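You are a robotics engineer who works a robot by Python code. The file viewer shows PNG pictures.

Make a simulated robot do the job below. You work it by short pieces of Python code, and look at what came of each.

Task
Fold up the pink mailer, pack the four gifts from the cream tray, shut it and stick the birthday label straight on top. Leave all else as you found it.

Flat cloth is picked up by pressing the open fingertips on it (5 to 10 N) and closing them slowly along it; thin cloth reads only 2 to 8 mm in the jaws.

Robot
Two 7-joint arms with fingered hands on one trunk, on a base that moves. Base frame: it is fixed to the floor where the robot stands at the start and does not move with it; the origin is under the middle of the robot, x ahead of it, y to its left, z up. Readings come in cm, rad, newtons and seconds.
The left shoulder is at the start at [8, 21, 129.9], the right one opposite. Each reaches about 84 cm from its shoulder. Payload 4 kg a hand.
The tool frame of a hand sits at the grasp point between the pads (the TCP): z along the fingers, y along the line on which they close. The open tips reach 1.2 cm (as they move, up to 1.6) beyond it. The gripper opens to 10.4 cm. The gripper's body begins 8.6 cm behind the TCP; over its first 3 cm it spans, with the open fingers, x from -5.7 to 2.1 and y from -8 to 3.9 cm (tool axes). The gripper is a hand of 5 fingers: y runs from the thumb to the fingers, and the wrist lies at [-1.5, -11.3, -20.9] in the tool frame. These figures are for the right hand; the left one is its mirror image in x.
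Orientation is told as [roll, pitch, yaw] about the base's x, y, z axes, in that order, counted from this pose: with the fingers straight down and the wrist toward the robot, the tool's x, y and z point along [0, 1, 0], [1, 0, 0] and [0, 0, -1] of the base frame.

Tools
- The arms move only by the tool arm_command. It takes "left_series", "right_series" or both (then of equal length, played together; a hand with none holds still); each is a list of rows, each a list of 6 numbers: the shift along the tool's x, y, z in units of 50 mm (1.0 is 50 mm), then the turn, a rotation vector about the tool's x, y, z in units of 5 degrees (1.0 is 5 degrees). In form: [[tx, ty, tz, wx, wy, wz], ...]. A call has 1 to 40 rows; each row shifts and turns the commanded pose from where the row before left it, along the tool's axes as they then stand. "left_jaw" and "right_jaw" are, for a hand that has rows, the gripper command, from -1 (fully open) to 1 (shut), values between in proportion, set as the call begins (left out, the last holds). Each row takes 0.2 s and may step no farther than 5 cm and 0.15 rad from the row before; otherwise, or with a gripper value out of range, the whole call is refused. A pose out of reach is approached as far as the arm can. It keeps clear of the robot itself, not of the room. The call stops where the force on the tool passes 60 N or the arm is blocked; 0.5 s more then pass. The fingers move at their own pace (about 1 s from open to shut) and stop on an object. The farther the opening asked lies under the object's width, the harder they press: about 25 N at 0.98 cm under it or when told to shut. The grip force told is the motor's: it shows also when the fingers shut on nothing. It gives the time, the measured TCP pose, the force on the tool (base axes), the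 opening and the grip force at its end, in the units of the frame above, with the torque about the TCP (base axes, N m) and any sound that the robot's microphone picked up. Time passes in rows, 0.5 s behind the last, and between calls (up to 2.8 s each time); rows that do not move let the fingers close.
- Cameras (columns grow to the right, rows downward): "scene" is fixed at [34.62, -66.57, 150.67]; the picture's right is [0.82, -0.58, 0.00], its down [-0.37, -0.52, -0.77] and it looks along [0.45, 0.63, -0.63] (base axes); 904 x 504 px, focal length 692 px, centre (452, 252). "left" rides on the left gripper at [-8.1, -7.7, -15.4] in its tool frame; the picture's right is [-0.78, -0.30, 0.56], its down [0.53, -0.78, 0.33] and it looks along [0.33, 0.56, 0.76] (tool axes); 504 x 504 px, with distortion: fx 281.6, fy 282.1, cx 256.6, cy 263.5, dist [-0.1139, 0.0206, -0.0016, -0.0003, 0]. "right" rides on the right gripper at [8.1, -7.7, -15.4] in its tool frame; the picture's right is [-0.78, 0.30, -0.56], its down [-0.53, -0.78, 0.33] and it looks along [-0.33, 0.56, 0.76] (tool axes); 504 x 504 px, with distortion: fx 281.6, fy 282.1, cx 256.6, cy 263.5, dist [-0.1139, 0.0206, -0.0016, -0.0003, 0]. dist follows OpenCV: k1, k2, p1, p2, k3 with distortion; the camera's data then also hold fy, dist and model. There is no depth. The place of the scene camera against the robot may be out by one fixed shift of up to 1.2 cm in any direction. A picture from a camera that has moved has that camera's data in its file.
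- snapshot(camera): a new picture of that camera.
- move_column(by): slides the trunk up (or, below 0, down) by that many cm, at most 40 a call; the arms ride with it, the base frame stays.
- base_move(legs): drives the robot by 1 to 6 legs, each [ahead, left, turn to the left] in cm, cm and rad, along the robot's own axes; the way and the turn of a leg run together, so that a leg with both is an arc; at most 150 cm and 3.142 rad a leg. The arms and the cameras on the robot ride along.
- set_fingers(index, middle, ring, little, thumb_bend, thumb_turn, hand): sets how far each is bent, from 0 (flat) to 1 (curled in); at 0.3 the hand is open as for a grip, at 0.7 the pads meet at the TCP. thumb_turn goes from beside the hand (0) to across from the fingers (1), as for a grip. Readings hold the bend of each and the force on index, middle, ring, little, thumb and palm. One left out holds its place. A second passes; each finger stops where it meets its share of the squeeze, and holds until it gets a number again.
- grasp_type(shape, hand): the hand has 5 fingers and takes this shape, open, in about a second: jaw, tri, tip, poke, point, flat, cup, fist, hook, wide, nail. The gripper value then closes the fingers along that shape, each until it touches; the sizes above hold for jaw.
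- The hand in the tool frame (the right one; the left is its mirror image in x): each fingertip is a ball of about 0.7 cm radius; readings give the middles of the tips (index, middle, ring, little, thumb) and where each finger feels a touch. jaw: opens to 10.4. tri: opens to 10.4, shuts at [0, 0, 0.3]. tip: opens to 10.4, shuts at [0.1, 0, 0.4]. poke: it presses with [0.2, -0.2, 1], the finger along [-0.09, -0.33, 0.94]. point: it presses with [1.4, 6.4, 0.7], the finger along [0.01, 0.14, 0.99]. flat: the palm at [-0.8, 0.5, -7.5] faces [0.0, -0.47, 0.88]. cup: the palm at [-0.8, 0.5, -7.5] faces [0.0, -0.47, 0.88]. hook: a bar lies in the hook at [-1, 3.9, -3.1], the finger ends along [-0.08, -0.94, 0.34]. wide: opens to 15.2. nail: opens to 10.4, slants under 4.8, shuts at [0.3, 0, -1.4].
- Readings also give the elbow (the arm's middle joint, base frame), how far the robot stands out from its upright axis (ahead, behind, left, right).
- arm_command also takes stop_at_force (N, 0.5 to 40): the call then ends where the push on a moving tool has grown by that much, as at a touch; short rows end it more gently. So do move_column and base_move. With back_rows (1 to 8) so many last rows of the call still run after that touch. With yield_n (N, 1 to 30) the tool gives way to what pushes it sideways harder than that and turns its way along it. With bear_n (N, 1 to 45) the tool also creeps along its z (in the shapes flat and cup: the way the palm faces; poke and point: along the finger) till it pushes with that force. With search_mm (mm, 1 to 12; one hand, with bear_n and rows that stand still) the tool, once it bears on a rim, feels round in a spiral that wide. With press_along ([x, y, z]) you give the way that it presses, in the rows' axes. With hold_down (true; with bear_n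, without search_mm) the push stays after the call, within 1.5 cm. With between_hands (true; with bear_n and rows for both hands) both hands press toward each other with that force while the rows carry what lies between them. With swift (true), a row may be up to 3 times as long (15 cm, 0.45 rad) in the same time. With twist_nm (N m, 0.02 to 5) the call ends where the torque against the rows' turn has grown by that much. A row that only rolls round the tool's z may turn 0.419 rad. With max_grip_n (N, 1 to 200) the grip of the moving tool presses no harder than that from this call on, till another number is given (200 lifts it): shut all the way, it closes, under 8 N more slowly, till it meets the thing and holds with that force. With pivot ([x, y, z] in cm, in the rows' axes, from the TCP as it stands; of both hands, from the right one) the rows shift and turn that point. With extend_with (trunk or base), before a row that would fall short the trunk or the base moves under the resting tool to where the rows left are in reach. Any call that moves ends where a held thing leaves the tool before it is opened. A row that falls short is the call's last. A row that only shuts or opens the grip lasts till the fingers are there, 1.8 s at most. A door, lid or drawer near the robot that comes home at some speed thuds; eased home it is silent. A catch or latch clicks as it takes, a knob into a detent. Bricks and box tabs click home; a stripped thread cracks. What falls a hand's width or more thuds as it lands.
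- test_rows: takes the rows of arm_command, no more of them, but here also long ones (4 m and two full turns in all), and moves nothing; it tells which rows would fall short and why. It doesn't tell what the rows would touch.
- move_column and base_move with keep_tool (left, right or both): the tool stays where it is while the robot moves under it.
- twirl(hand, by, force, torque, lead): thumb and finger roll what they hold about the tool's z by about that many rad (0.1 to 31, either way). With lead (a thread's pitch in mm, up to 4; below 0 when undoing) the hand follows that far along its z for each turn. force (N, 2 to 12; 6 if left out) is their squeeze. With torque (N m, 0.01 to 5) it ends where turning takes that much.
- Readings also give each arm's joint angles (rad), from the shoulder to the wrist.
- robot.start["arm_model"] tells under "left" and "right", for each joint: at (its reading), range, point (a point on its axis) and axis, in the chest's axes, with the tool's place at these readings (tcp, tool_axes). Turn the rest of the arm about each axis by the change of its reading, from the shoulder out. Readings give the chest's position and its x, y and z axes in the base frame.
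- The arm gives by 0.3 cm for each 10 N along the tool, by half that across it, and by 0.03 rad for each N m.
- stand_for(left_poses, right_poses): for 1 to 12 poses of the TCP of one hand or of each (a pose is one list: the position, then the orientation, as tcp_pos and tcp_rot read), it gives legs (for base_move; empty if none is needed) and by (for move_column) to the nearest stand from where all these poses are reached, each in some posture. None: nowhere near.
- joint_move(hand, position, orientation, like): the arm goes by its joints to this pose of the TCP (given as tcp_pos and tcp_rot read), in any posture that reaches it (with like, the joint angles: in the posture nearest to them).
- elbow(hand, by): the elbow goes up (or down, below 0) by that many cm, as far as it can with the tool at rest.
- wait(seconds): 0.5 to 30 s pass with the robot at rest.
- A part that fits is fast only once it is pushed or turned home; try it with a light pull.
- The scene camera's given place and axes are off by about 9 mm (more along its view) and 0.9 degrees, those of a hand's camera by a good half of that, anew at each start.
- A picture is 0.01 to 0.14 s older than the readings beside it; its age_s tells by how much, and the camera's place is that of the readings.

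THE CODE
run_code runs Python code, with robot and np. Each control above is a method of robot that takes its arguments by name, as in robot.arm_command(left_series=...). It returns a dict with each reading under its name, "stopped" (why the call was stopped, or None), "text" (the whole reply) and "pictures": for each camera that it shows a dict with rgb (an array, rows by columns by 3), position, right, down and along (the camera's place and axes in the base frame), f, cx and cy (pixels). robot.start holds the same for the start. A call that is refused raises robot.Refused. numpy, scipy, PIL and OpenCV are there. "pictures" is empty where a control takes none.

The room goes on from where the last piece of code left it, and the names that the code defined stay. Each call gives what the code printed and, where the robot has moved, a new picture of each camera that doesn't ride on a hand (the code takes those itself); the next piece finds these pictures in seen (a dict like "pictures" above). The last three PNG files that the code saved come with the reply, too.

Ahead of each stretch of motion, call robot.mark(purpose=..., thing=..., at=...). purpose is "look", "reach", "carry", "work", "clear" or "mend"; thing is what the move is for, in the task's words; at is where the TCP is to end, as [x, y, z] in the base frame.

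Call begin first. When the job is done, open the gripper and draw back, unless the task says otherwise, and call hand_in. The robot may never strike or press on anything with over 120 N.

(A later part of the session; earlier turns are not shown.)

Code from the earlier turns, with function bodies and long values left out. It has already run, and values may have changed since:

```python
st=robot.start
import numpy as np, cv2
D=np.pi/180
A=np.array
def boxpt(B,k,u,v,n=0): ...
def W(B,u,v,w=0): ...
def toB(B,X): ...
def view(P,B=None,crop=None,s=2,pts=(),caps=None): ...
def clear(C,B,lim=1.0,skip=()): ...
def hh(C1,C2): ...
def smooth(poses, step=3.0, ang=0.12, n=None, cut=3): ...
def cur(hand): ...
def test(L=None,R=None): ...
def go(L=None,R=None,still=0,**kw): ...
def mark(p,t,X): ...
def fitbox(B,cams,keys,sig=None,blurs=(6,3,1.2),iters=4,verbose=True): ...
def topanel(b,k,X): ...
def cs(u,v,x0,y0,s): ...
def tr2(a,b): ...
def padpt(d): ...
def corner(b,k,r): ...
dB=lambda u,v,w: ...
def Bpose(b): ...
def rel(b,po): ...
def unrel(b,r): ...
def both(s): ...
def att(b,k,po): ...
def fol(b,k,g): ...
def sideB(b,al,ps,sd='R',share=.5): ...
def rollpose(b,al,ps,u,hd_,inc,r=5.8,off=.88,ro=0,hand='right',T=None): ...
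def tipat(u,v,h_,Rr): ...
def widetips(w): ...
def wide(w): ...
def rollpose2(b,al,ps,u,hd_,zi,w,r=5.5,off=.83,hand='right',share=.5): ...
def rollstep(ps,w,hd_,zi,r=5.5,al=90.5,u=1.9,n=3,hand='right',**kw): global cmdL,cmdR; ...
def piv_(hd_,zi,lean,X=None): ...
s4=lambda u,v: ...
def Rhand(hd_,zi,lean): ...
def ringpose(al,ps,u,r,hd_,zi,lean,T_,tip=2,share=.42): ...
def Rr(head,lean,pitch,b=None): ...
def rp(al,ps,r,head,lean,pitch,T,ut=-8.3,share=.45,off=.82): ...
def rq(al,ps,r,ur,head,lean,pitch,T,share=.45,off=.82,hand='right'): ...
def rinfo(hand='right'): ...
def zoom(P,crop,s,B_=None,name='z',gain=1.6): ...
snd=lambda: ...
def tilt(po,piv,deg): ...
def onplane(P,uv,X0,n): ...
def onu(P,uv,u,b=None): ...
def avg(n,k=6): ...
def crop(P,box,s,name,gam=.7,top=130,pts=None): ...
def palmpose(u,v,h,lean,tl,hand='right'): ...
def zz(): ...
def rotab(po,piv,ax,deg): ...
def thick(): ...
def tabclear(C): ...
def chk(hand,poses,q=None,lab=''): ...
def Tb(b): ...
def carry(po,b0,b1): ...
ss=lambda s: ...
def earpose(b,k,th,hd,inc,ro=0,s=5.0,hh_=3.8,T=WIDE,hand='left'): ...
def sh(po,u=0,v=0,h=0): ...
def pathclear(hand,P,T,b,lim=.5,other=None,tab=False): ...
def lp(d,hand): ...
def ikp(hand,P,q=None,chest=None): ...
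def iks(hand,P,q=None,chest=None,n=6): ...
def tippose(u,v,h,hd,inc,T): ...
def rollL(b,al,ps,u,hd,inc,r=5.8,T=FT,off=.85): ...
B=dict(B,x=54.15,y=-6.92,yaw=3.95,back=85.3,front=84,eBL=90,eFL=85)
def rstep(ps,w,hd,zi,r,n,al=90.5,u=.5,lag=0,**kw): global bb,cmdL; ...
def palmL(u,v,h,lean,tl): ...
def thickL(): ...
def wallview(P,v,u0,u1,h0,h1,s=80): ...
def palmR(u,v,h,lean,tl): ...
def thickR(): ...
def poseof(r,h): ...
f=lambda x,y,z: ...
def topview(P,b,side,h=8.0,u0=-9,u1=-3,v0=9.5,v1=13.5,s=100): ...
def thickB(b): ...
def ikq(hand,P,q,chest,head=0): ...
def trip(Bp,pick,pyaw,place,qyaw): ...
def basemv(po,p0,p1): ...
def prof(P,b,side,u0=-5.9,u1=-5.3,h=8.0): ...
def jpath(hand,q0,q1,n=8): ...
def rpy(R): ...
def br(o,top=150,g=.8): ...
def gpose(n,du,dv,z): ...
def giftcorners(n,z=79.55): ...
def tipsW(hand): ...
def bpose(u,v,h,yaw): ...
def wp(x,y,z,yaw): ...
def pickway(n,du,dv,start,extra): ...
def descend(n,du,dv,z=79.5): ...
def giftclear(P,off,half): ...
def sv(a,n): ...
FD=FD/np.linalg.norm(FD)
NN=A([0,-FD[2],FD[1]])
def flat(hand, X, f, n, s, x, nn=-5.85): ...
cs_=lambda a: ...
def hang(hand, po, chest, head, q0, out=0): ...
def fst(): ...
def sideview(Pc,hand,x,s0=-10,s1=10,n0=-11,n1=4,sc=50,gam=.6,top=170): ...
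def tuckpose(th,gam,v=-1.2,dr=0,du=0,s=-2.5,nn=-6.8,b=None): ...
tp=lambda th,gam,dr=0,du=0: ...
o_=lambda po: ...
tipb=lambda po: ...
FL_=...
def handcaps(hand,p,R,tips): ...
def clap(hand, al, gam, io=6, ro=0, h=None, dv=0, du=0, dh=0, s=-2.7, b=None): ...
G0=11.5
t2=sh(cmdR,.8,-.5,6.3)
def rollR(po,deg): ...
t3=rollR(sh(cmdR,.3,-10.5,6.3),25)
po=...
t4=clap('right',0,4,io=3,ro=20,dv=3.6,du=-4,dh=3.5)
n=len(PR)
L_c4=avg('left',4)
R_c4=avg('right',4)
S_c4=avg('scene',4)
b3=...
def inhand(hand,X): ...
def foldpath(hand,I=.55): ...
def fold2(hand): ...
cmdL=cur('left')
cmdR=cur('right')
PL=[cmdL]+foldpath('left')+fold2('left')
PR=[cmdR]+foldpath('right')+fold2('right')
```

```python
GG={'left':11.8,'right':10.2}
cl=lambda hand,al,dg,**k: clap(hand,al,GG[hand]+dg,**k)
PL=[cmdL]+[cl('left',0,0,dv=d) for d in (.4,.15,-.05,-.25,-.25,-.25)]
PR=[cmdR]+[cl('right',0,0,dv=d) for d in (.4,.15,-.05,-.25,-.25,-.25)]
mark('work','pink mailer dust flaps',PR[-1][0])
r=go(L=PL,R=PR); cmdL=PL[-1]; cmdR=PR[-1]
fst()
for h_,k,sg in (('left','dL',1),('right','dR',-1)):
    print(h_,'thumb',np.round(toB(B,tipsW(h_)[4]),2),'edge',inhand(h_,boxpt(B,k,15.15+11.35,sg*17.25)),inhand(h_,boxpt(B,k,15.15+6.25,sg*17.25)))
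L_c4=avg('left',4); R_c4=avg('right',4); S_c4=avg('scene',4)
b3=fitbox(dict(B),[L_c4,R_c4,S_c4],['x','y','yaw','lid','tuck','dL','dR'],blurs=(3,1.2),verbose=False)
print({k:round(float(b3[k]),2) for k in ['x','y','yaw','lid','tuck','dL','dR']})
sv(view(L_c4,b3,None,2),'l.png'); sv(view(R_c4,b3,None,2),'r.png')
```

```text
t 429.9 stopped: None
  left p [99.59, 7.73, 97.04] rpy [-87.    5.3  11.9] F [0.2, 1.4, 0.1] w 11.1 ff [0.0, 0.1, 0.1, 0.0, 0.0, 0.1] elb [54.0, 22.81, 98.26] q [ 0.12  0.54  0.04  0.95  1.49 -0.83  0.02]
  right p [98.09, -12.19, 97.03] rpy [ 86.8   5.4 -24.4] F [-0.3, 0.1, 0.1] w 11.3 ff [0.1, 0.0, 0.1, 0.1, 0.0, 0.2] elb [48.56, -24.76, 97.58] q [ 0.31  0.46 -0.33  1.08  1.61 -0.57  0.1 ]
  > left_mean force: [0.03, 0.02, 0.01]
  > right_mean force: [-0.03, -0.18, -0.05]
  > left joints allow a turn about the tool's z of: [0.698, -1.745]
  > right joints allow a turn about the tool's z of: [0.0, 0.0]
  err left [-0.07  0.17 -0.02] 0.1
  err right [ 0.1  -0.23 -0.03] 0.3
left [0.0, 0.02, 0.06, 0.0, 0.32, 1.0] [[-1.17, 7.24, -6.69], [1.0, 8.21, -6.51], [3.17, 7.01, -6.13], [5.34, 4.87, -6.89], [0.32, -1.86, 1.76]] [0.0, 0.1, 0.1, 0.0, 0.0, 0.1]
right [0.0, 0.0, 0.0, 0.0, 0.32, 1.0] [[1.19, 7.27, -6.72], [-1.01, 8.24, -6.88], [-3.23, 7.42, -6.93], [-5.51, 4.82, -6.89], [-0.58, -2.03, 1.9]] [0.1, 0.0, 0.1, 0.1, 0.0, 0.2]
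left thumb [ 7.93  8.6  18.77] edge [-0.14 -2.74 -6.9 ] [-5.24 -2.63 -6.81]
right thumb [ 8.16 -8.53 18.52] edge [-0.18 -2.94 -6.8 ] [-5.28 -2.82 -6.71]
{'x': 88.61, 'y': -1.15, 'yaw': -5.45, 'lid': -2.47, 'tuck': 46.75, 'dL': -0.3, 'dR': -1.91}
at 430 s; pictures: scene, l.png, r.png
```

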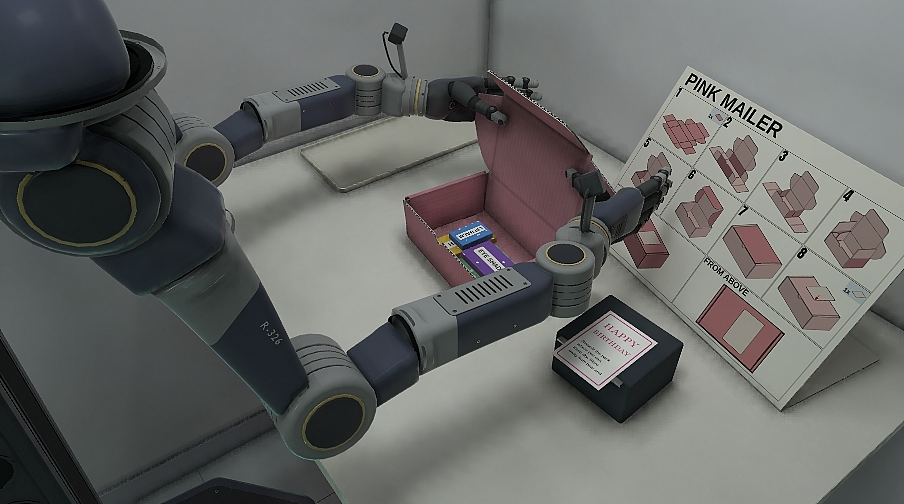

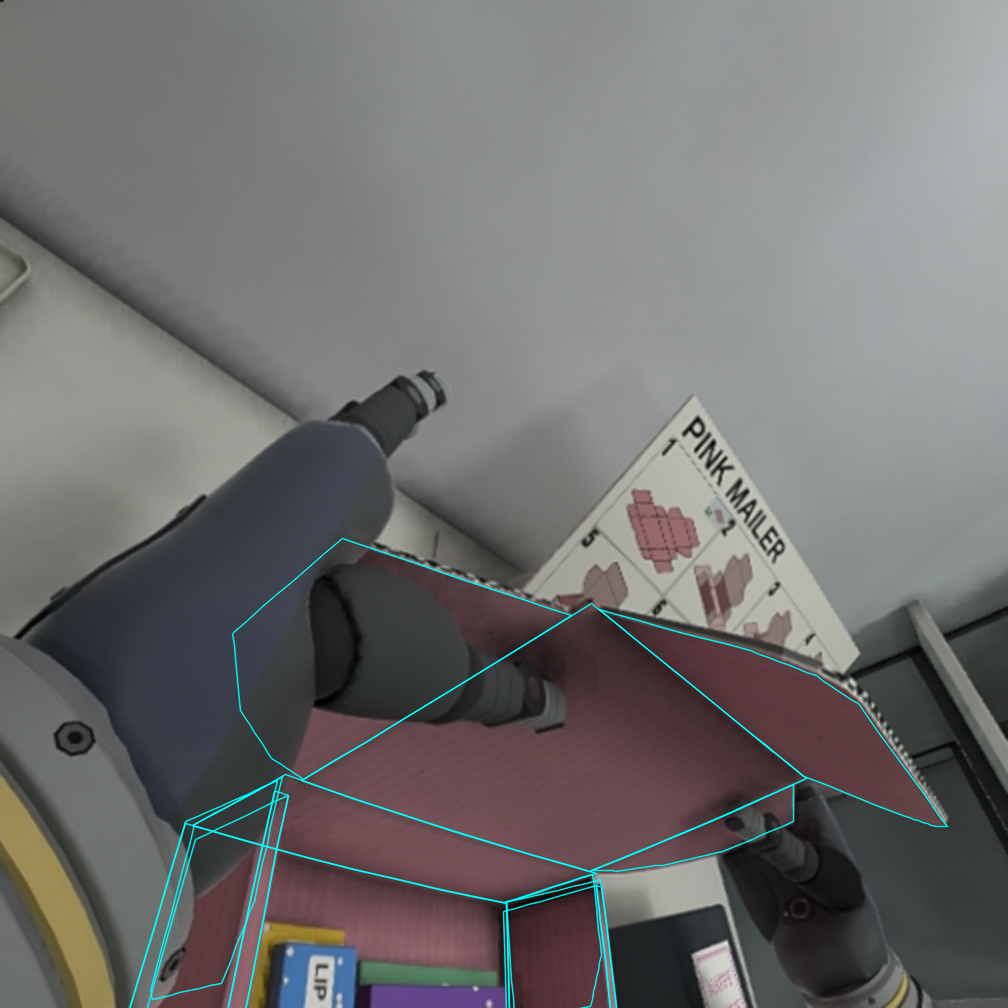

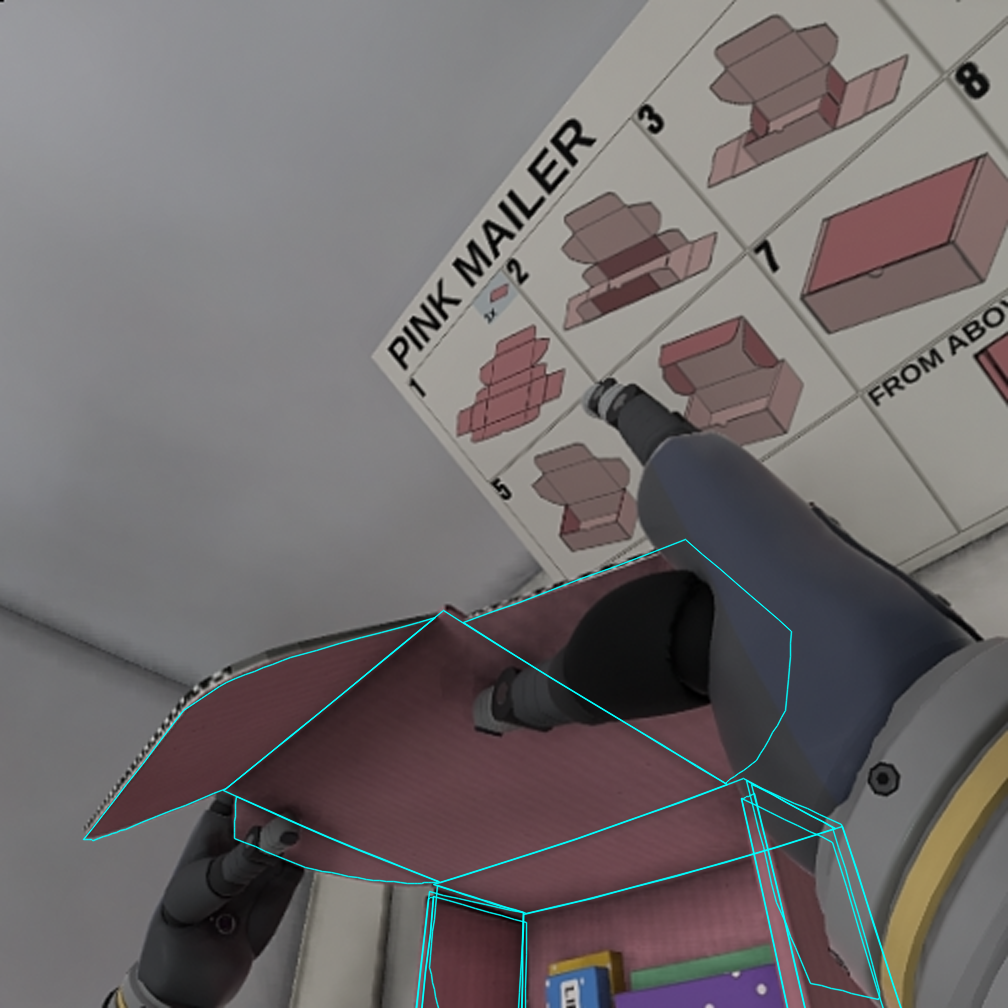

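```python
PL=[cmdL]+[cl('left',0,-k*.5,dv=d) for k,d in ((1,-.45),(2,-.65),(2,-.65),(2,-.65))]
PR=[cmdR]+[cl('right',0,-k*.5,dv=d) for k,d in ((1,-.45),(2,-.65),(2,-.65),(2,-.65))]
r=go(L=PL,R=PR); cmdL=PL[-1]; cmdR=PR[-1]
fst()
for h_,k,sg in (('left','dL',1),('right','dR',-1)):
    print(h_,'thumb',np.round(toB(B,tipsW(h_)[4]),2),'edge',inhand(h_,boxpt(B,k,15.15+11.35,sg*17.25)),inhand(h_,boxpt(B,k,15.15+6.25,sg*17.25)))
L_c4=avg('left',4); R_c4=avg('right',4); S_c4=avg('scene',4)
b3=fitbox(dict(B),[L_c4,R_c4,S_c4],['x','y','yaw','lid','tuck','dL','dR'],blurs=(3,1.2),verbose=False)
print({k:round(float(b3[k]),2) for k in ['x','y','yaw','lid','tuck','dL','dR']})
```

```text
t 431.2 stopped: None
  left p [99.69, 7.68, 97.14] rpy [-87.1   5.2  12.8] F [-0.2, 2.7, -1.0] w 11.27 ff [0.0, 0.1, 0.1, 0.0, 0.0, 3.1] elb [53.83, 22.82, 98.32] q [ 0.11  0.53  0.05  0.96  1.5  -0.8   0.02]
  right p [98.36, -11.96, 97.02] rpy [ 86.7   5.3 -25.3] F [-1.1, -3.6, 0.8] w 11.34 ff [0.1, 0.1, 0.0, 0.1, 0.3, 3.7] elb [49.02, -24.77, 97.4] q [ 0.3   0.46 -0.33  1.09  1.6  -0.54  0.11]
  > left_mean force: [-0.02, 2.86, -0.02]
  > right_mean force: [-0.4, -3.85, 0.43]
  > right_touch: [-, -, -, -, [-0.59, -2.06, 0.87]]
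  > left joints allow a turn about the tool's z of: [0.873, -1.745]
  > right joints allow a turn about the tool's z of: [0.0, 0.0]
  err left [-0.06  0.51  0.08] 0.1
  err right [ 0.21 -0.36 -0.04] 0.4
left [0.0, 0.02, 0.06, 0.0, 0.32, 1.0] [[-1.17, 7.24, -6.69], [1.0, 8.21, -6.51], [3.17, 7.01, -6.13], [5.34, 4.87, -6.89], [0.18, -2.02, 1.92]] [0.0, 0.1, 0.1, 0.0, 0.0, 3.1]
right [0.0, 0.0, 0.0, 0.0, 0.32, 1.0] [[1.19, 7.27, -6.72], [-1.01, 8.24, -6.88], [-3.23, 7.42, -6.93], [-5.51, 4.82, -6.89], [-0.58, -2.14, 1.91]] [0.1, 0.1, 0.0, 0.1, 0.3, 3.7]
   touch [None, None, None, None, [-0.59, -1.38, 1.76]]
left thumb [ 7.88  8.39 19.02] edge [-0.23 -2.73 -6.96] [-5.33 -2.63 -6.88]
right thumb [ 8.32 -8.26 18.52] edge [-0.21 -3.12 -7.06] [-5.3  -3.   -6.96]
{'x': 88.61, 'y': -0.92, 'yaw': -5.32, 'lid': -2.76, 'tuck': 46.67, 'dL': -0.43, 'dR': -1.89}
at 431 s; pictures: scene
```

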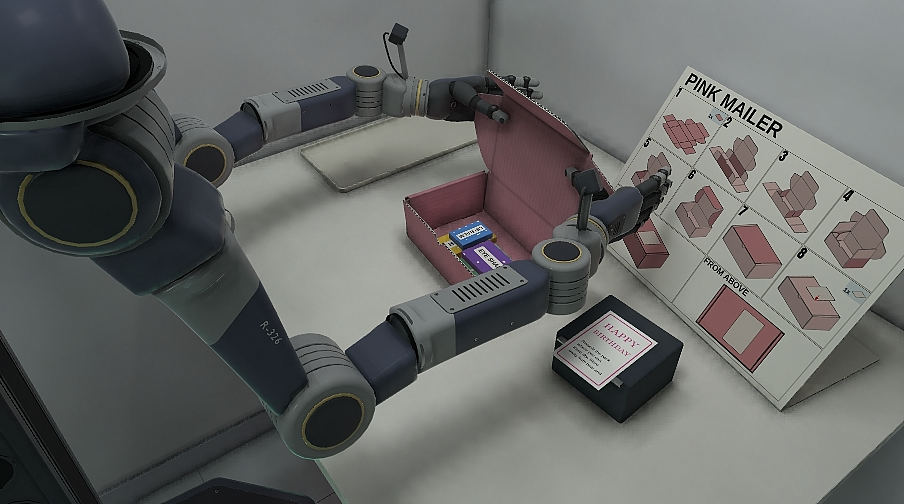

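```python
KK_=[(1.5,-2,-.9,-.15),(3.5,-4,-1.1,-.3),(6.5,-6.5,-1.2,-.4),(10,-10,-1.2,-.4),(13.5,-13.5,-1.2,-.4),(17,-17,-1.2,-.4),(20.5,-20.5,-1.2,-.4),(23.5,-23.5,-1.15,-.4),(28,-23.5,-1.05,-.4),(33,-23.5,-.95,-.4),(38,-23.5,-.85,-.4),(38,-23.5,-.85,-.4),(38,-23.5,-.85,-.4)]
PL=[cmdL]+[cl('left',a,g,dv=d,dh=z) for a,g,d,z in KK_]
PR=[cmdR]+[cl('right',a,g,dv=d,dh=z) for a,g,d,z in KK_]
mark('work','pink mailer dust flaps',PR[-1][0])
r=go(L=PL,R=PR,stop_at_force=22)
if st['stopped'] is None: cmdL=PL[-1]; cmdR=PR[-1]
fst()
L_c4=avg('left',4); R_c4=avg('right',4); S_c4=avg('scene',4)
b3=fitbox(dict(B,dL=38,dR=38),[L_c4,R_c4,S_c4],['x','y','yaw','lid','tuck','dL','dR'],blurs=(8,5,3,1.2),verbose=False)
print({k:round(float(b3[k]),2) for k in ['x','y','yaw','lid','tuck','dL','dR']})
sv(view(L_c4,b3,None,2),'l.png'); sv(view(R_c4,b3,None,2),'r.png')
```

```text
t 432.1 stopped: stopped in row 3 (right hand): the held thing left the tool; the commanded pose is now the measured one
  left p [99.77, 7.71, 97.09] rpy [-87.    5.1  13.9] F [-0.3, 2.4, 0.8] w 11.28 ff [0.1, 0.0, 0.1, 0.0, 0.0, 2.0] elb [53.59, 22.56, 98.14] q [ 0.1   0.52  0.05  0.98  1.49 -0.78  0.03]
  right p [98.27, -11.99, 96.98] rpy [ 86.6   5.3 -26.5] F [-0.1, -1.6, 0.7] w 11.51 ff [0.0, 0.0, 0.0, 0.1, 0.1, 1.7] elb [48.28, -24.36, 97.22] q [ 0.29  0.45 -0.33  1.1   1.59 -0.52  0.12]
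  > left joints allow a turn about the tool's z of: [0.873, -1.745]
  > right joints allow a turn about the tool's z of: [0.0, 0.0]
  > stopped in row 3 (right hand): the held thing left the tool; the commanded pose is now the measured one
  err left [1.65 0.83 0.43] 21.5
  err right [ 1.7  -0.92  0.32] 21.5
left [0.0, 0.02, 0.06, 0.0, 0.32, 1.0] [[-1.17, 7.24, -6.69], [1.0, 8.21, -6.51], [3.17, 7.01, -6.13], [5.34, 4.87, -6.89], [0.18, -2.02, 1.92]] [0.1, 0.0, 0.1, 0.0, 0.0, 2.0]
right [0.0, 0.0, 0.0, 0.0, 0.32, 1.0] [[1.19, 7.27, -6.72], [-1.01, 8.24, -6.88], [-3.23, 7.42, -6.93], [-5.51, 4.82, -6.89], [-0.67, -2.3, 1.87]] [0.0, 0.0, 0.0, 0.1, 0.1, 1.7]
{'x': 88.62, 'y': -0.98, 'yaw': -5.34, 'lid': -3.12, 'tuck': 47.96, 'dL': 1.31, 'dR': -1.93}
at 432 s; pictures: scene, l.png, r.png
```

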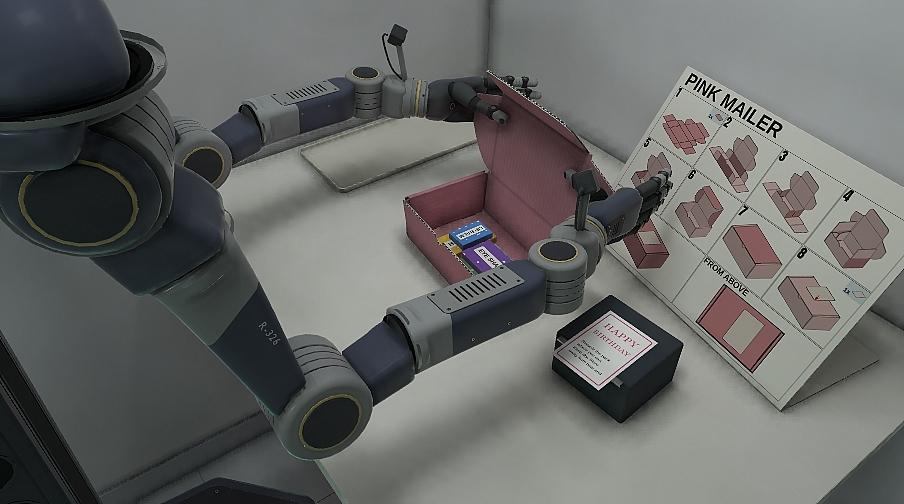

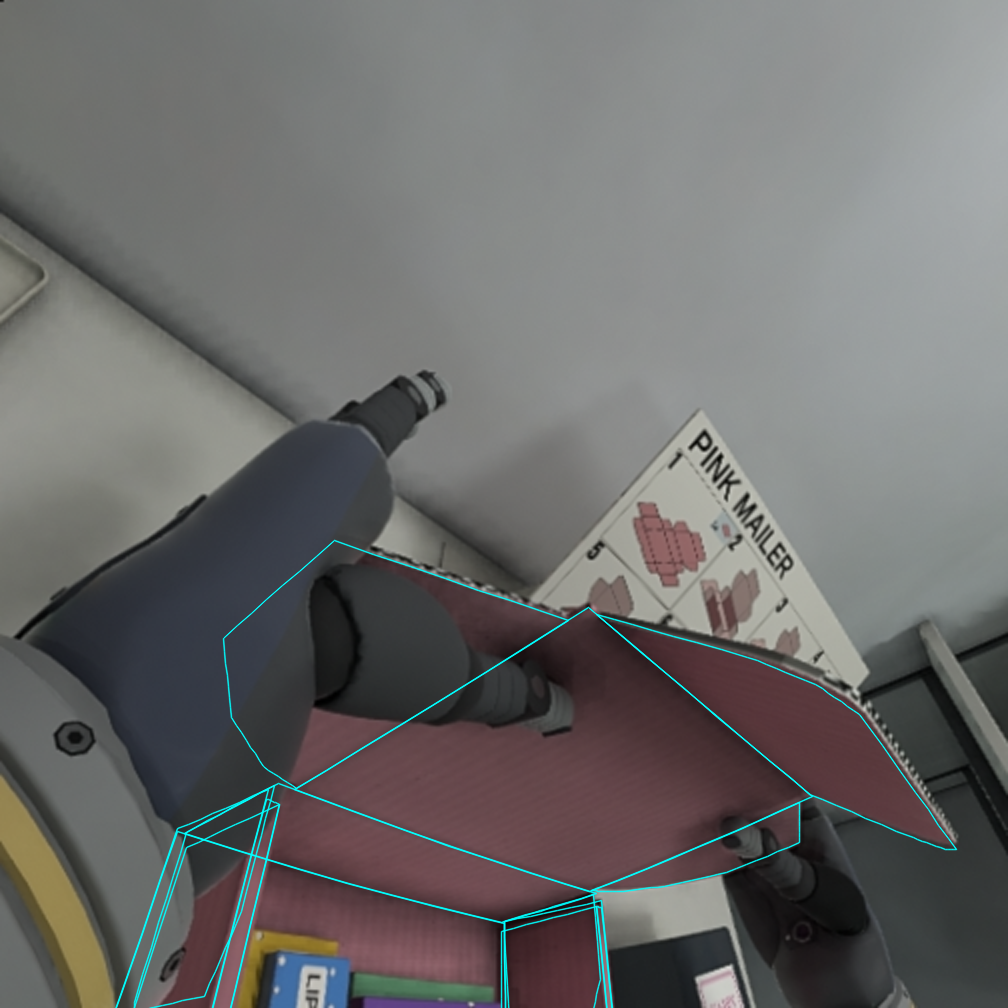

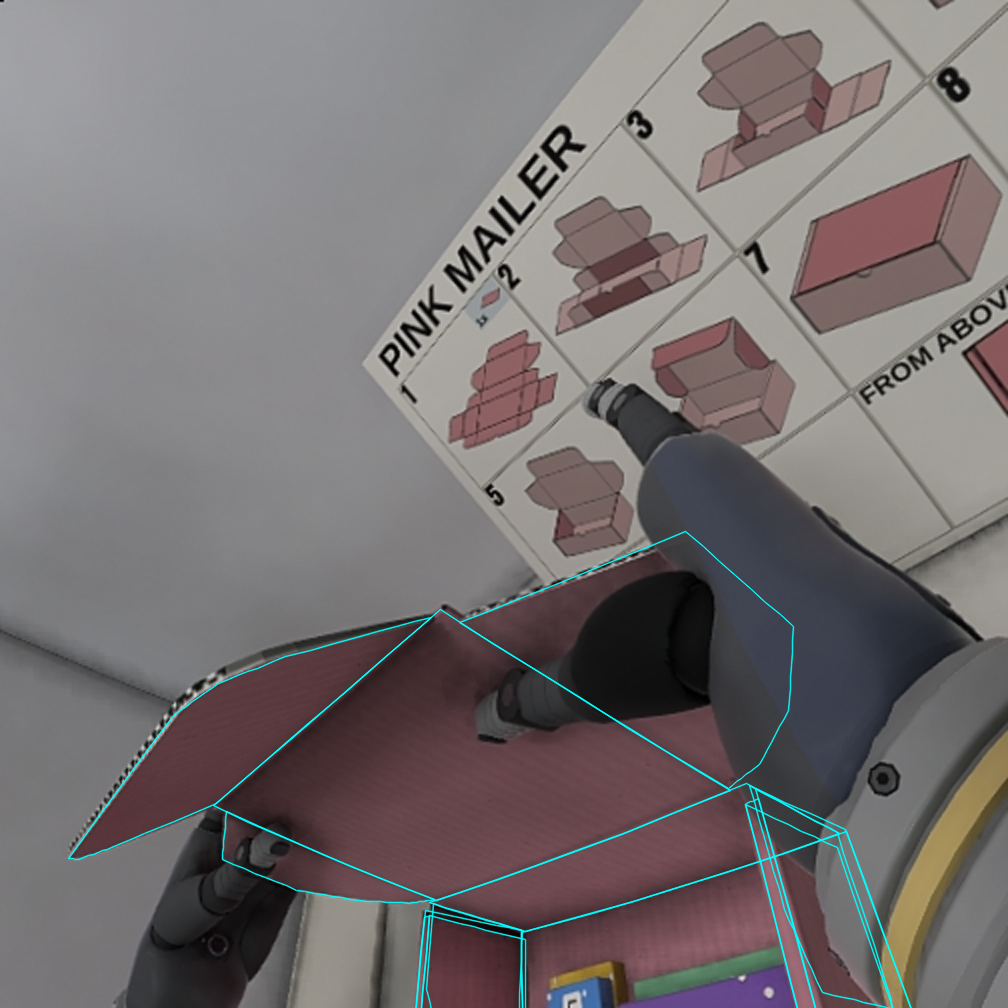

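```python
B.update(x=88.6,y=-1.02,yaw=-5.4,lid=-2.2)
cmdL=cur('left'); cmdR=cur('right')
for h_,po in (('left',cmdL),('right',cmdR)): print(np.round(toB(B,po[0])-toB(B,cl(h_,1,-2,dv=0)[0]),2))
KK_=[(2,-3.5,-.8,-.1),(4.5,-6.5,-1.15,-.3),(8,-10,-1.2,-.4),(11.5,-13.5,-1.2,-.4),(15,-17,-1.2,-.4),(18.5,-20.5,-1.2,-.4),(22.5,-23.5,-1.15,-.4),(27.5,-23.5,-1.05,-.4),(33,-23.5,-.95,-.4),(38,-23.5,-.85,-.4),(38,-23.5,-.85,-.4),(38,-23.5,-.85,-.4)]
PL=[cmdL]+[cl('left',a,g,dv=d,dh=z) for a,g,d,z in KK_]
PR=[cmdR]+[cl('right',a,g,dv=d,dh=z) for a,g,d,z in KK_]
mark('work','pink mailer dust flaps',PR[-1][0])
r=go(L=PL,R=PR,stop_at_force=22)
if st['stopped'] is None: cmdL=PL[-1]; cmdR=PR[-1]
fst()
L_c4=avg('left',4); R_c4=avg('right',4); S_c4=avg('scene',4)
b3=fitbox(dict(B,dL=38,dR=38),[L_c4,R_c4,S_c4],['x','y','yaw','lid','tuck','dL','dR'],blurs=(8,5,3,1.2),verbose=False)
print({k:round(float(b3[k]),2) for k in ['x','y','yaw','lid','tuck','dL','dR']})
sv(view(L_c4,b3,None,2),'l.png'); sv(view(R_c4,b3,None,2),'r.png')
```

```text
[-0.19 -0.33  0.04]
[-0.03  0.11 -0.07]
t 435.2 stopped: None
  left p [98.24, 7.08, 96.77] rpy [-87.1   5.2  35.4] F [-0.1, 4.2, 1.4] w 11.52 ff [0.0, 0.1, 0.0, 0.8, 0.0, 3.1] elb [46.92, 20.66, 95.56] q [-0.12  0.29  0.08  1.28  1.17 -0.23  0.41]
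  right p [96.69, -11.02, 96.59] rpy [ 87.    5.1 -47.8] F [-0.4, -3.3, 0.0] w 11.89 ff [0.0, 0.1, 0.4, 2.8, 0.1, 0.4] elb [43.36, -17.21, 95.59] q [-0.41  0.26  0.34  1.32  0.6  -0.11  0.93]
  > left_mean force: [0.46, 4.0, 0.19]
  > left_touch: [-, -, -, [4.48, 2.14, -7.21], -]
  > right_mean force: [-0.7, -3.1, 0.29]
  > right_touch: [-, -, [-3.01, 2.53, -7.17], [-4.72, 2.55, -6.89], -]
  > left joints allow a turn about the tool's z of: [0.0, 0.0]
  > right joints allow a turn about the tool's z of: [3.316, 0.0]
  err left [-0.05  0.03  0.12] 0.1
  err right [-0.07 -0.12 -0.06] 0.2
left [0.0, 0.02, 0.06, 0.0, 0.32, 1.0] [[-1.17, 7.24, -6.69], [1.0, 8.21, -6.51], [3.17, 7.01, -6.13], [5.34, 4.87, -6.89], [0.12, -2.25, 2.19]] [0.0, 0.1, 0.0, 0.8, 0.0, 3.1]
   touch [None, None, None, [4.48, -1.62, -7.34], None]
right [0.0, 0.0, 0.02, 0.0, 0.32, 1.0] [[1.19, 7.27, -6.72], [-1.01, 8.24, -6.88], [-3.15, 7.31, -6.41], [-5.29, 4.91, -6.71], [-0.88, -2.58, 2.06]] [0.0, 0.1, 0.4, 2.8, 0.1, 0.4]
   touch [None, None, [-3.01, -1.26, -7.5], [-4.72, -1.11, -7.26], None]
{'x': 89.4, 'y': -1.39, 'yaw': -3.82, 'lid': -3.18, 'tuck': 47.57, 'dL': 30.55, 'dR': 40.68}
at 435 s; pictures: scene, l.png, r.png
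```

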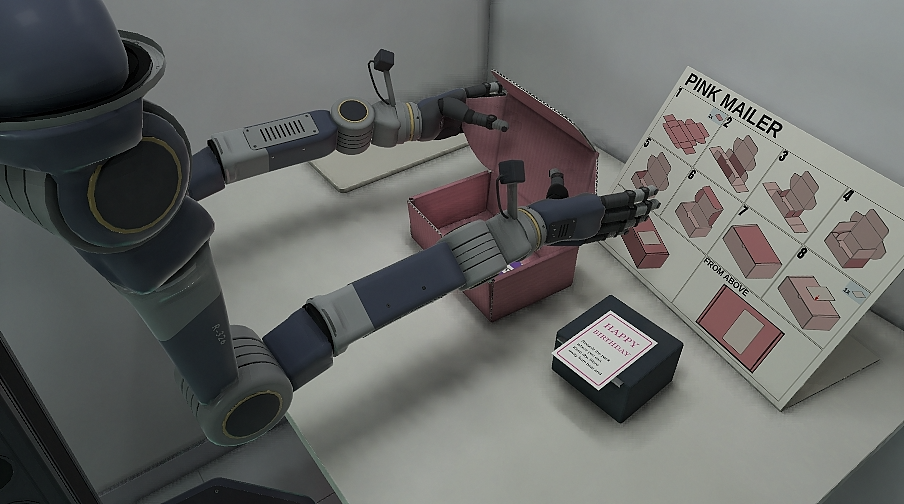

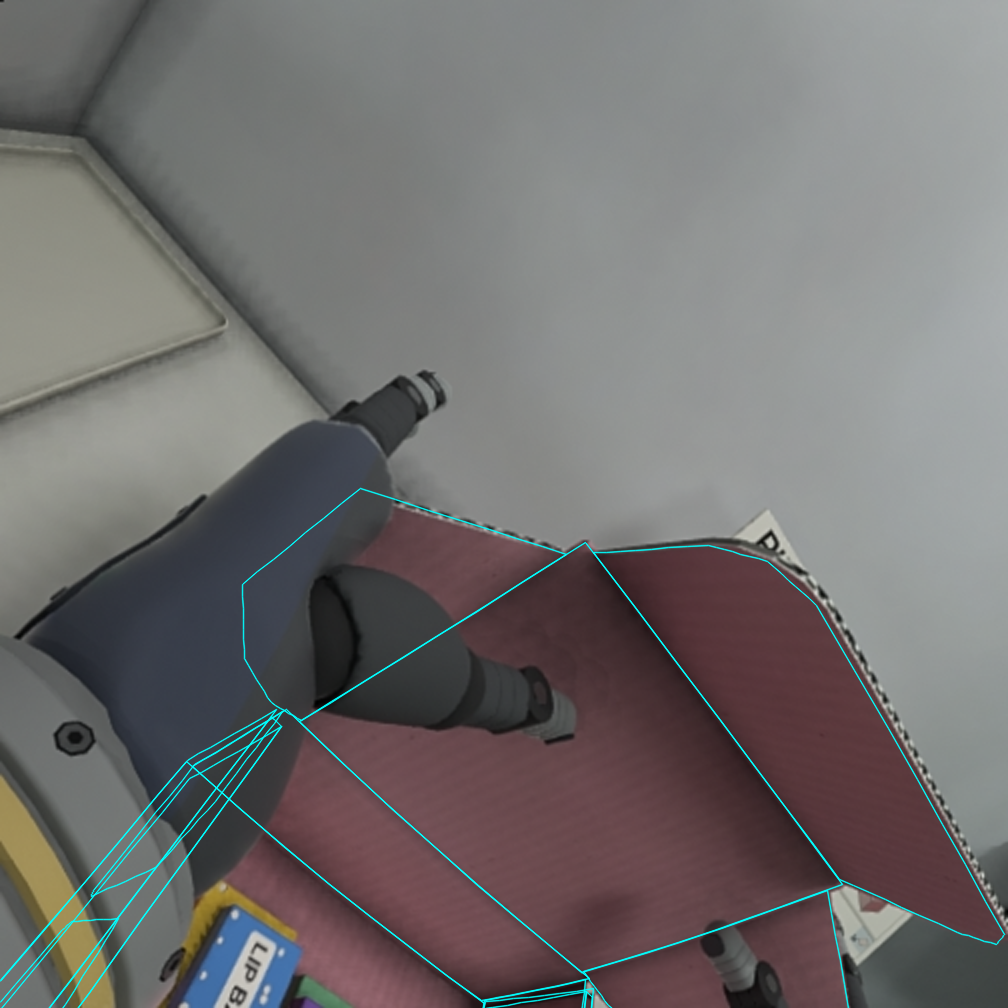

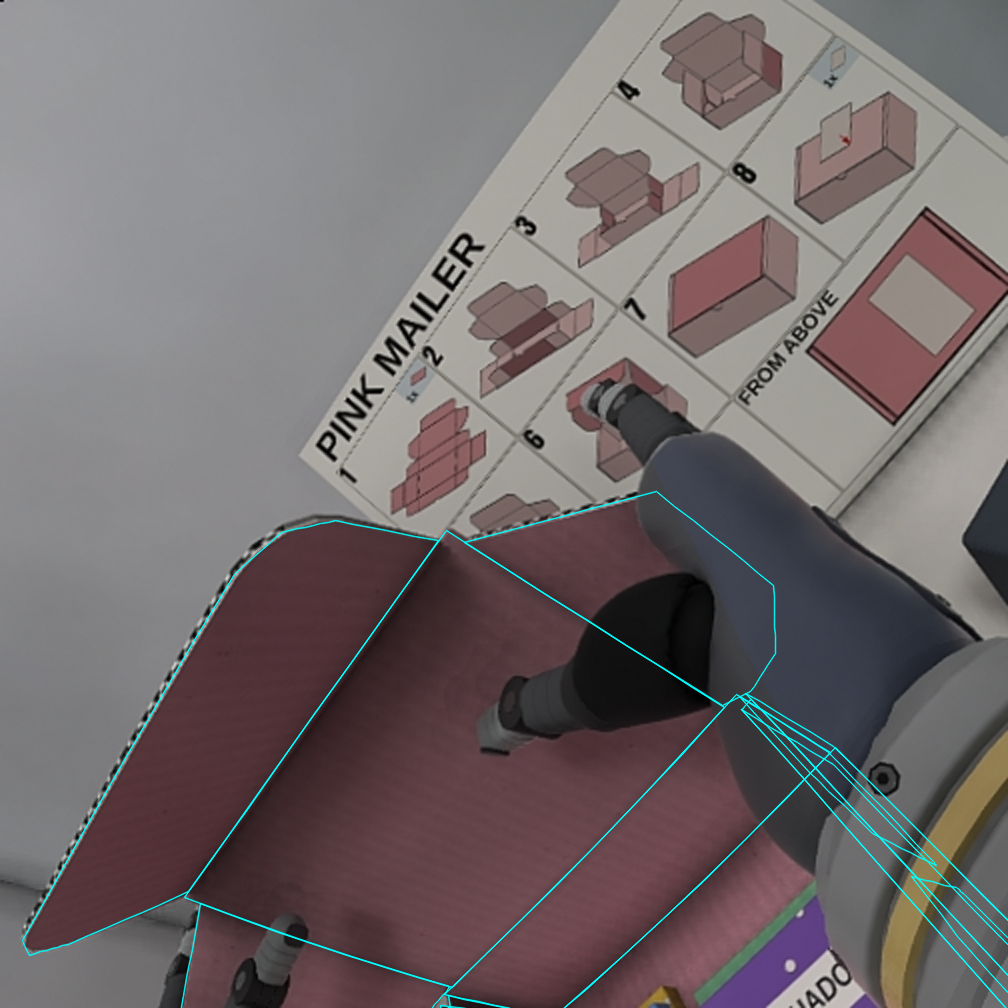

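```python
B.update(x=89.38,y=-1.36,yaw=-3.9,lid=-2.5,dL=30.5,dR=40.7)
FL_['thumb']=[(.5,-6.5,-6.5),(.1,-5.4,-3.7),(-.2,-3.2,0),(-.5,-2.45,2.1)]
def hdir(hand,gam,io,ro):
    sg=-1 if hand=='right' else 1
    cg,sg_=cs_(gam); ci,si=cs_(io); cr,sr=cs_(ro)
    return A([cg*ci,-sg*sg_*ci,-si]), A([-sg_,-sg*cg,0])*cr+A([0,0,-sr])
def edgepose(hand,phi,dv=0,dr=0,gam=-10,io=6,ro=6,a=11.6,s=5.2,du=0):
    sg=-1 if hand=='right' else 1
    c,s_=cs_(phi); E=A([7.87-(a+dr)*s_+du,sg*(10.55+dv),7.74+(a+dr)*c])
    f,n=hdir(hand,gam,io,ro)
    return flat(hand,E,f,n,s,1.17,-6.52)
def arcpose(hand,al,gam,ro,dv=0,dh=0,du=0):
    sg=-1 if hand=='right' else 1
    lam=(90-B['back'])-B['lid']; a=8.5
    E=A([7.87+a*np.sin(lam*D),sg*10.4,7.74+a*np.cos(lam*D)])
    ca,sa=cs_(al); X=E+A([-6.85*sa+du,sg*(6.85*ca+.15*sa+dv),dh])
    f,n=hdir(hand,gam,6,ro)
    return flat(hand,X,f,n,-1.5,-3,-7.1)
RO={'left':3,'right':11}
for h_,po,al in (('left',cmdL,30.5),('right',cmdR,40.7)):
    f=po[1]@FD; fb=toB(B,W(B,0,0,0)+f); g=np.degrees(np.arctan2(fb[1],fb[0]))*(1 if h_=='right' else -1)
    print(h_,'gam',round(g,1),'off',np.round(toB(B,po[0])-toB(B,arcpose(h_,al,g,0)[0]),2))
    print('  end: arc vs edge',np.round(toB(B,arcpose(h_,95,-10,RO[h_])[0])-toB(B,edgepose(h_,-6,ro=RO[h_])[0]),2))
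```

```text
left gam -10.2 off [-0.   -0.71 -0.52]
  end: arc vs edge [-0.02 -0.15  0.33]
right gam -14.8 off [ 0.16  0.28 -0.52]
  end: arc vs edge [0.06 0.71 0.18]
at 435 s; pictures: none, as the robot has not moved
```

```python
RO={'left':2,'right':8.5}; GE=-11.5; LAM=-6
def foldto(hand,po,al0,g0):
    sg=-1 if hand=='right' else 1
    off=toB(B,po[0])-toB(B,arcpose(hand,al0,g0,0)[0])
    endo=toB(B,edgepose(hand,LAM,gam=GE,ro=RO[hand],dv=-.25,dr=-.15)[0])-toB(B,arcpose(hand,95,GE,RO[hand])[0])
    P=[po]; N=10
    for k in range(1,N+1):
        t=k/N; al=al0+(95-al0)*t; o=off*(1-t)+endo*t
        P.append(sh(arcpose(hand,al,g0+(GE-g0)*t,RO[hand]*t),*o))
    P+=[edgepose(hand,LAM,gam=GE,ro=RO[hand],dv=d,dr=-.15) for d in (-.55,-.85,-.85,-.85)]
    return P
PL=foldto('left',cmdL,30.5,-10.2); PR=foldto('right',cmdR,40.7,-14.8)
def lower(hand,dv=-1.0):
    return [edgepose(hand,p_,gam=GE,ro=RO[hand],dv=dv,dr=d) for p_,d in ((-4,-.45),(0,-.6),(5,-.65),(10,-.65),(15,-.65),(20,-.6),(25,-.55),(30,-.5),(35,-.45),(40,-.4),(44,-.35))]
QL=lower('left'); QR=lower('right')
print(test(L=PL+QL,R=PR+QR))
print([hh(handcaps('left',*a,'flat'),handcaps('right',*b_,'flat')) for a,b_ in ((PL[-1],PR[-1]),(QL[-1],QR[-1]))])
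for hand,Q in (('left',QL),('right',QR)):
    for po,p_ in zip(Q[4::2],(15,25,35,44)):
        b=dict(B,dL=95,dR=95,lid=p_+3.5)
        print(hand,p_,clear(handcaps(hand,*sh(po,0,(1 if hand=='left' else -1)*1.0,.3),'flat'),b,.6))
iks('left',PL+QL); iks('right',PR+QR)
```

```text
TEST: every row is in reach
left fingertips at the last pose, as now bent (base frame): [[92.0, 8.6, 93.8], [92.8, 8.5, 91.5], [91.4, 8.0, 89.4], [89.0, 8.6, 87.6], [83.6, -1.4, 93.2]]
right fingertips at the last pose, as now bent (base frame): [[90.7, -11.6, 93.8], [91.4, -12.2, 91.5], [90.2, -11.8, 89.4], [87.6, -11.6, 87.6], [83.1, -0.8, 91.4]]
None
[(-0.6, 'thumb3', 'thumb3'), (-0.6, 'thumb3', 'thumb3')]
left 15 [('lid', 'ring3', -0.12), ('dL', 'lit3', -0.51)]
left 25 [('lid', 'ring3', -0.06), ('dL', 'lit3', -0.42)]
left 35 [('lid', 'idx2', 0.04), ('dL', 'lit3', -0.35)]
left 44 [('lid', 'idx2', 0.05), ('tuck', 'palm', 0.09), ('dL', 'lit3', -0.3)]
right 15 [('lid', 'idx2', 0.03), ('dR', 'idx2', 0.03)]
right 25 [('lid', 'idx2', 0.03), ('dR', 'idx2', 0.03)]
right 35 [('lid', 'idx2', 0.04), ('dR', 'idx2', 0.04)]
right 44 [('lid', 'idx2', 0.04), ('tuck', 'palm', -0.06), ('dR', 'idx1', 0.04)]
  0 e 0.02 q [-0.16  0.33  0.04  1.21  1.21 -0.2   0.38] elb [47. 21. 96.] wr [77. 18. 97.]
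  4 e 0.02 q [-0.29  0.27  0.13  1.29  0.95 -0.16  0.61] elb [45. 21. 96.] wr [75. 16. 97.]
  8 e 0.02 q [-0.56  0.26  0.36  1.32  0.64 -0.13  0.86] elb [44. 19. 96.] wr [73. 13. 97.]
  12 e 0.02 q [-0.74  0.29  0.55  1.3   0.48 -0.12  0.95] elb [44. 17. 96.] wr [73. 11. 97.]
  16 e 0.01 q [-0.83  0.26  0.62  1.33  0.44 -0.11  0.99] elb [43. 17. 96.] wr [72. 11. 97.]
  20 e 0.01 q [-1.23  0.17  0.99  1.44  0.26 -0.09  1.18] elb [39. 18. 95.] wr [68. 11. 96.]
  24 e 2.59 q [-1.85  0.14  1.63  1.49  0.27 -0.02  1.17] elb [36. 19. 95.] wr [65. 12. 95.]
  25 e 0.03 q [-1.85  0.38  1.85  1.49  1.43 -0.25 -0.25] elb [34. 12. 97.] wr [64. 11. 94.]
  max err 2.59 elb y 12.0 21.0 elb z 95.0 q6 -0.25 q4 1.21 1.49 q5 -0.02 1.43 q7 -0.25 1.47
  0 e 0.01 q [-0.37  0.23  0.36  1.35  0.6  -0.11  0.93] elb [ 44. -17.  95.] wr [ 74. -17.  97.]
  4 e 0.01 q [-0.6   0.2   0.56  1.41  0.39 -0.15  1.06] elb [ 42. -16.  95.] wr [ 72. -15.  98.]
  8 e 0.01 q [-0.79  0.21  0.72  1.43  0.19 -0.17  1.17] elb [ 42. -15.  95.] wr [ 72. -13.  98.]
  12 e 0.02 q [-0.89  0.24  0.8   1.42  0.09 -0.18  1.21] elb [ 42. -14.  96.] wr [ 72. -11.  98.]
  16 e 0.01 q [-1.01  0.21  0.9   1.44  0.02 -0.17  1.29] elb [ 41. -14.  96.] wr [ 70. -11.  98.]
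  20 e 0.02 q [-1.57  0.11  1.37  1.54 -0.43 -0.16  1.81] elb [ 37. -17.  95.] wr [ 67. -11.  97.]
  24 e 0.02 q [-1.58 -0.19  1.04  1.59 -1.19 -0.39  2.87] elb [ 38. -26.  96.] wr [ 63. -11.  95.]
  25 e 0.02 q [-1.52 -0.2   0.96  1.58 -1.24 -0.4   2.93] elb [ 37. -27.  96.] wr [ 63. -11.  95.]
  max err 0.03 elb y -27.0 -14.0 elb z 95.0 q6 -0.4 q4 1.35 1.59 q5 -1.24 0.6 q7 0.93 2.93
at 435 s; pictures: scene
```

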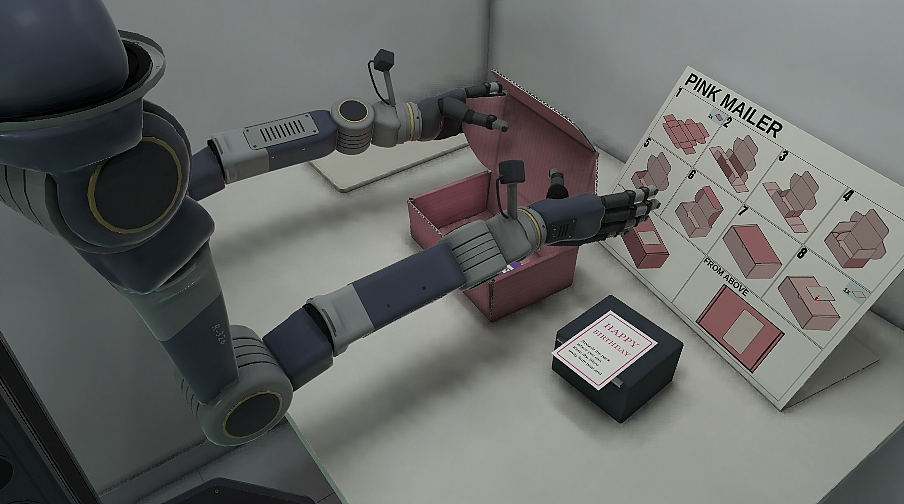

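```python
mark('work','pink mailer dust flaps',PR[-1][0])
r=go(L=PL,R=PR,stop_at_force=22)
if st['stopped'] is None: cmdL=PL[-1]; cmdR=PR[-1]
else: cmdL=cur('left'); cmdR=cur('right')
fst()
L_c5=avg('left',4); R_c5=avg('right',4); S_c5=avg('scene',4)
b3=fitbox(dict(B,dL=95,dR=95),[L_c5,R_c5,S_c5],['x','y','yaw','lid','tuck','dL','dR'],blurs=(5,3,1.2),verbose=False)
print({k:round(float(b3[k]),2) for k in ['x','y','yaw','lid','tuck','dL','dR']})
sv(view(L_c5,b3,None,2),'l.png'); sv(view(R_c5,b3,None,2),'r.png'); sv(view(S_c5,b3,(380,30,640,340),3),'s.png')
```

```text
t 437.9 stopped: stopped in row 8 (right hand): the held thing left the tool; the commanded pose is now the measured one
  left p [94.97, 3.87, 96.68] rpy [-86.4   4.6  36.4] F [-0.4, 1.5, -0.6] w 11.41 ff [0.9, 0.0, 0.1, 0.1, 0.1, 0.5] elb [43.71, 19.78, 95.25] q [-0.39  0.2   0.26  1.38  0.74 -0.14  0.8 ]
  right p [94.45, -7.29, 96.09] rpy [ 82.4   2.8 -45.3] F [1.3, -1.1, 0.1] w 11.92 ff [1.2, 0.1, 0.0, 0.0, 0.0, 0.1] elb [41.36, -15.42, 95.55] q [-0.74  0.24  0.64  1.4   0.3  -0.17  1.08]
  > left_touch: [[-1.12, 2.49, -7.18], -, -, -, -]
  > right_touch: [[1.05, 2.54, -7.23], -, -, -, -]
  > left joints allow a turn about the tool's z of: [0.0, -3.316]
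  > right joints allow a turn about the tool's z of: [3.491, 0.0]
  > stopped in row 8 (right hand): the held thing left the tool; the commanded pose is now the measured one
  err left [0.3  3.29 0.25] 1.1
  err right [ 0.22 -3.12  0.37] 3.4
left [0.01, 0.02, 0.0, 0.0, 0.32, 1.0] [[-1.2, 7.09, -6.7], [1.0, 8.21, -6.51], [3.26, 7.37, -6.83], [5.26, 4.76, -6.97], [0.12, -2.25, 2.19]] [0.9, 0.0, 0.1, 0.1, 0.1, 0.5]
   touch [[-1.12, -1.3, -7.49], None, None, None, None]
right [0.0, 0.0, 0.0, 0.01, 0.32, 1.0] [[1.03, 7.13, -6.64], [-1.01, 8.24, -6.88], [-3.39, 7.5, -7.35], [-5.4, 4.82, -6.94], [0.3, -2.79, 2.27]] [1.2, 0.1, 0.0, 0.0, 0.0, 0.1]
   touch [[1.05, -1.28, -7.55], None, None, None, None]
{'x': 89.4, 'y': -1.6, 'yaw': -2.94, 'lid': -4.17, 'tuck': 47.75, 'dL': 67.39, 'dR': 75.72}
at 438 s; pictures: scene, l.png, r.png, s.png
```

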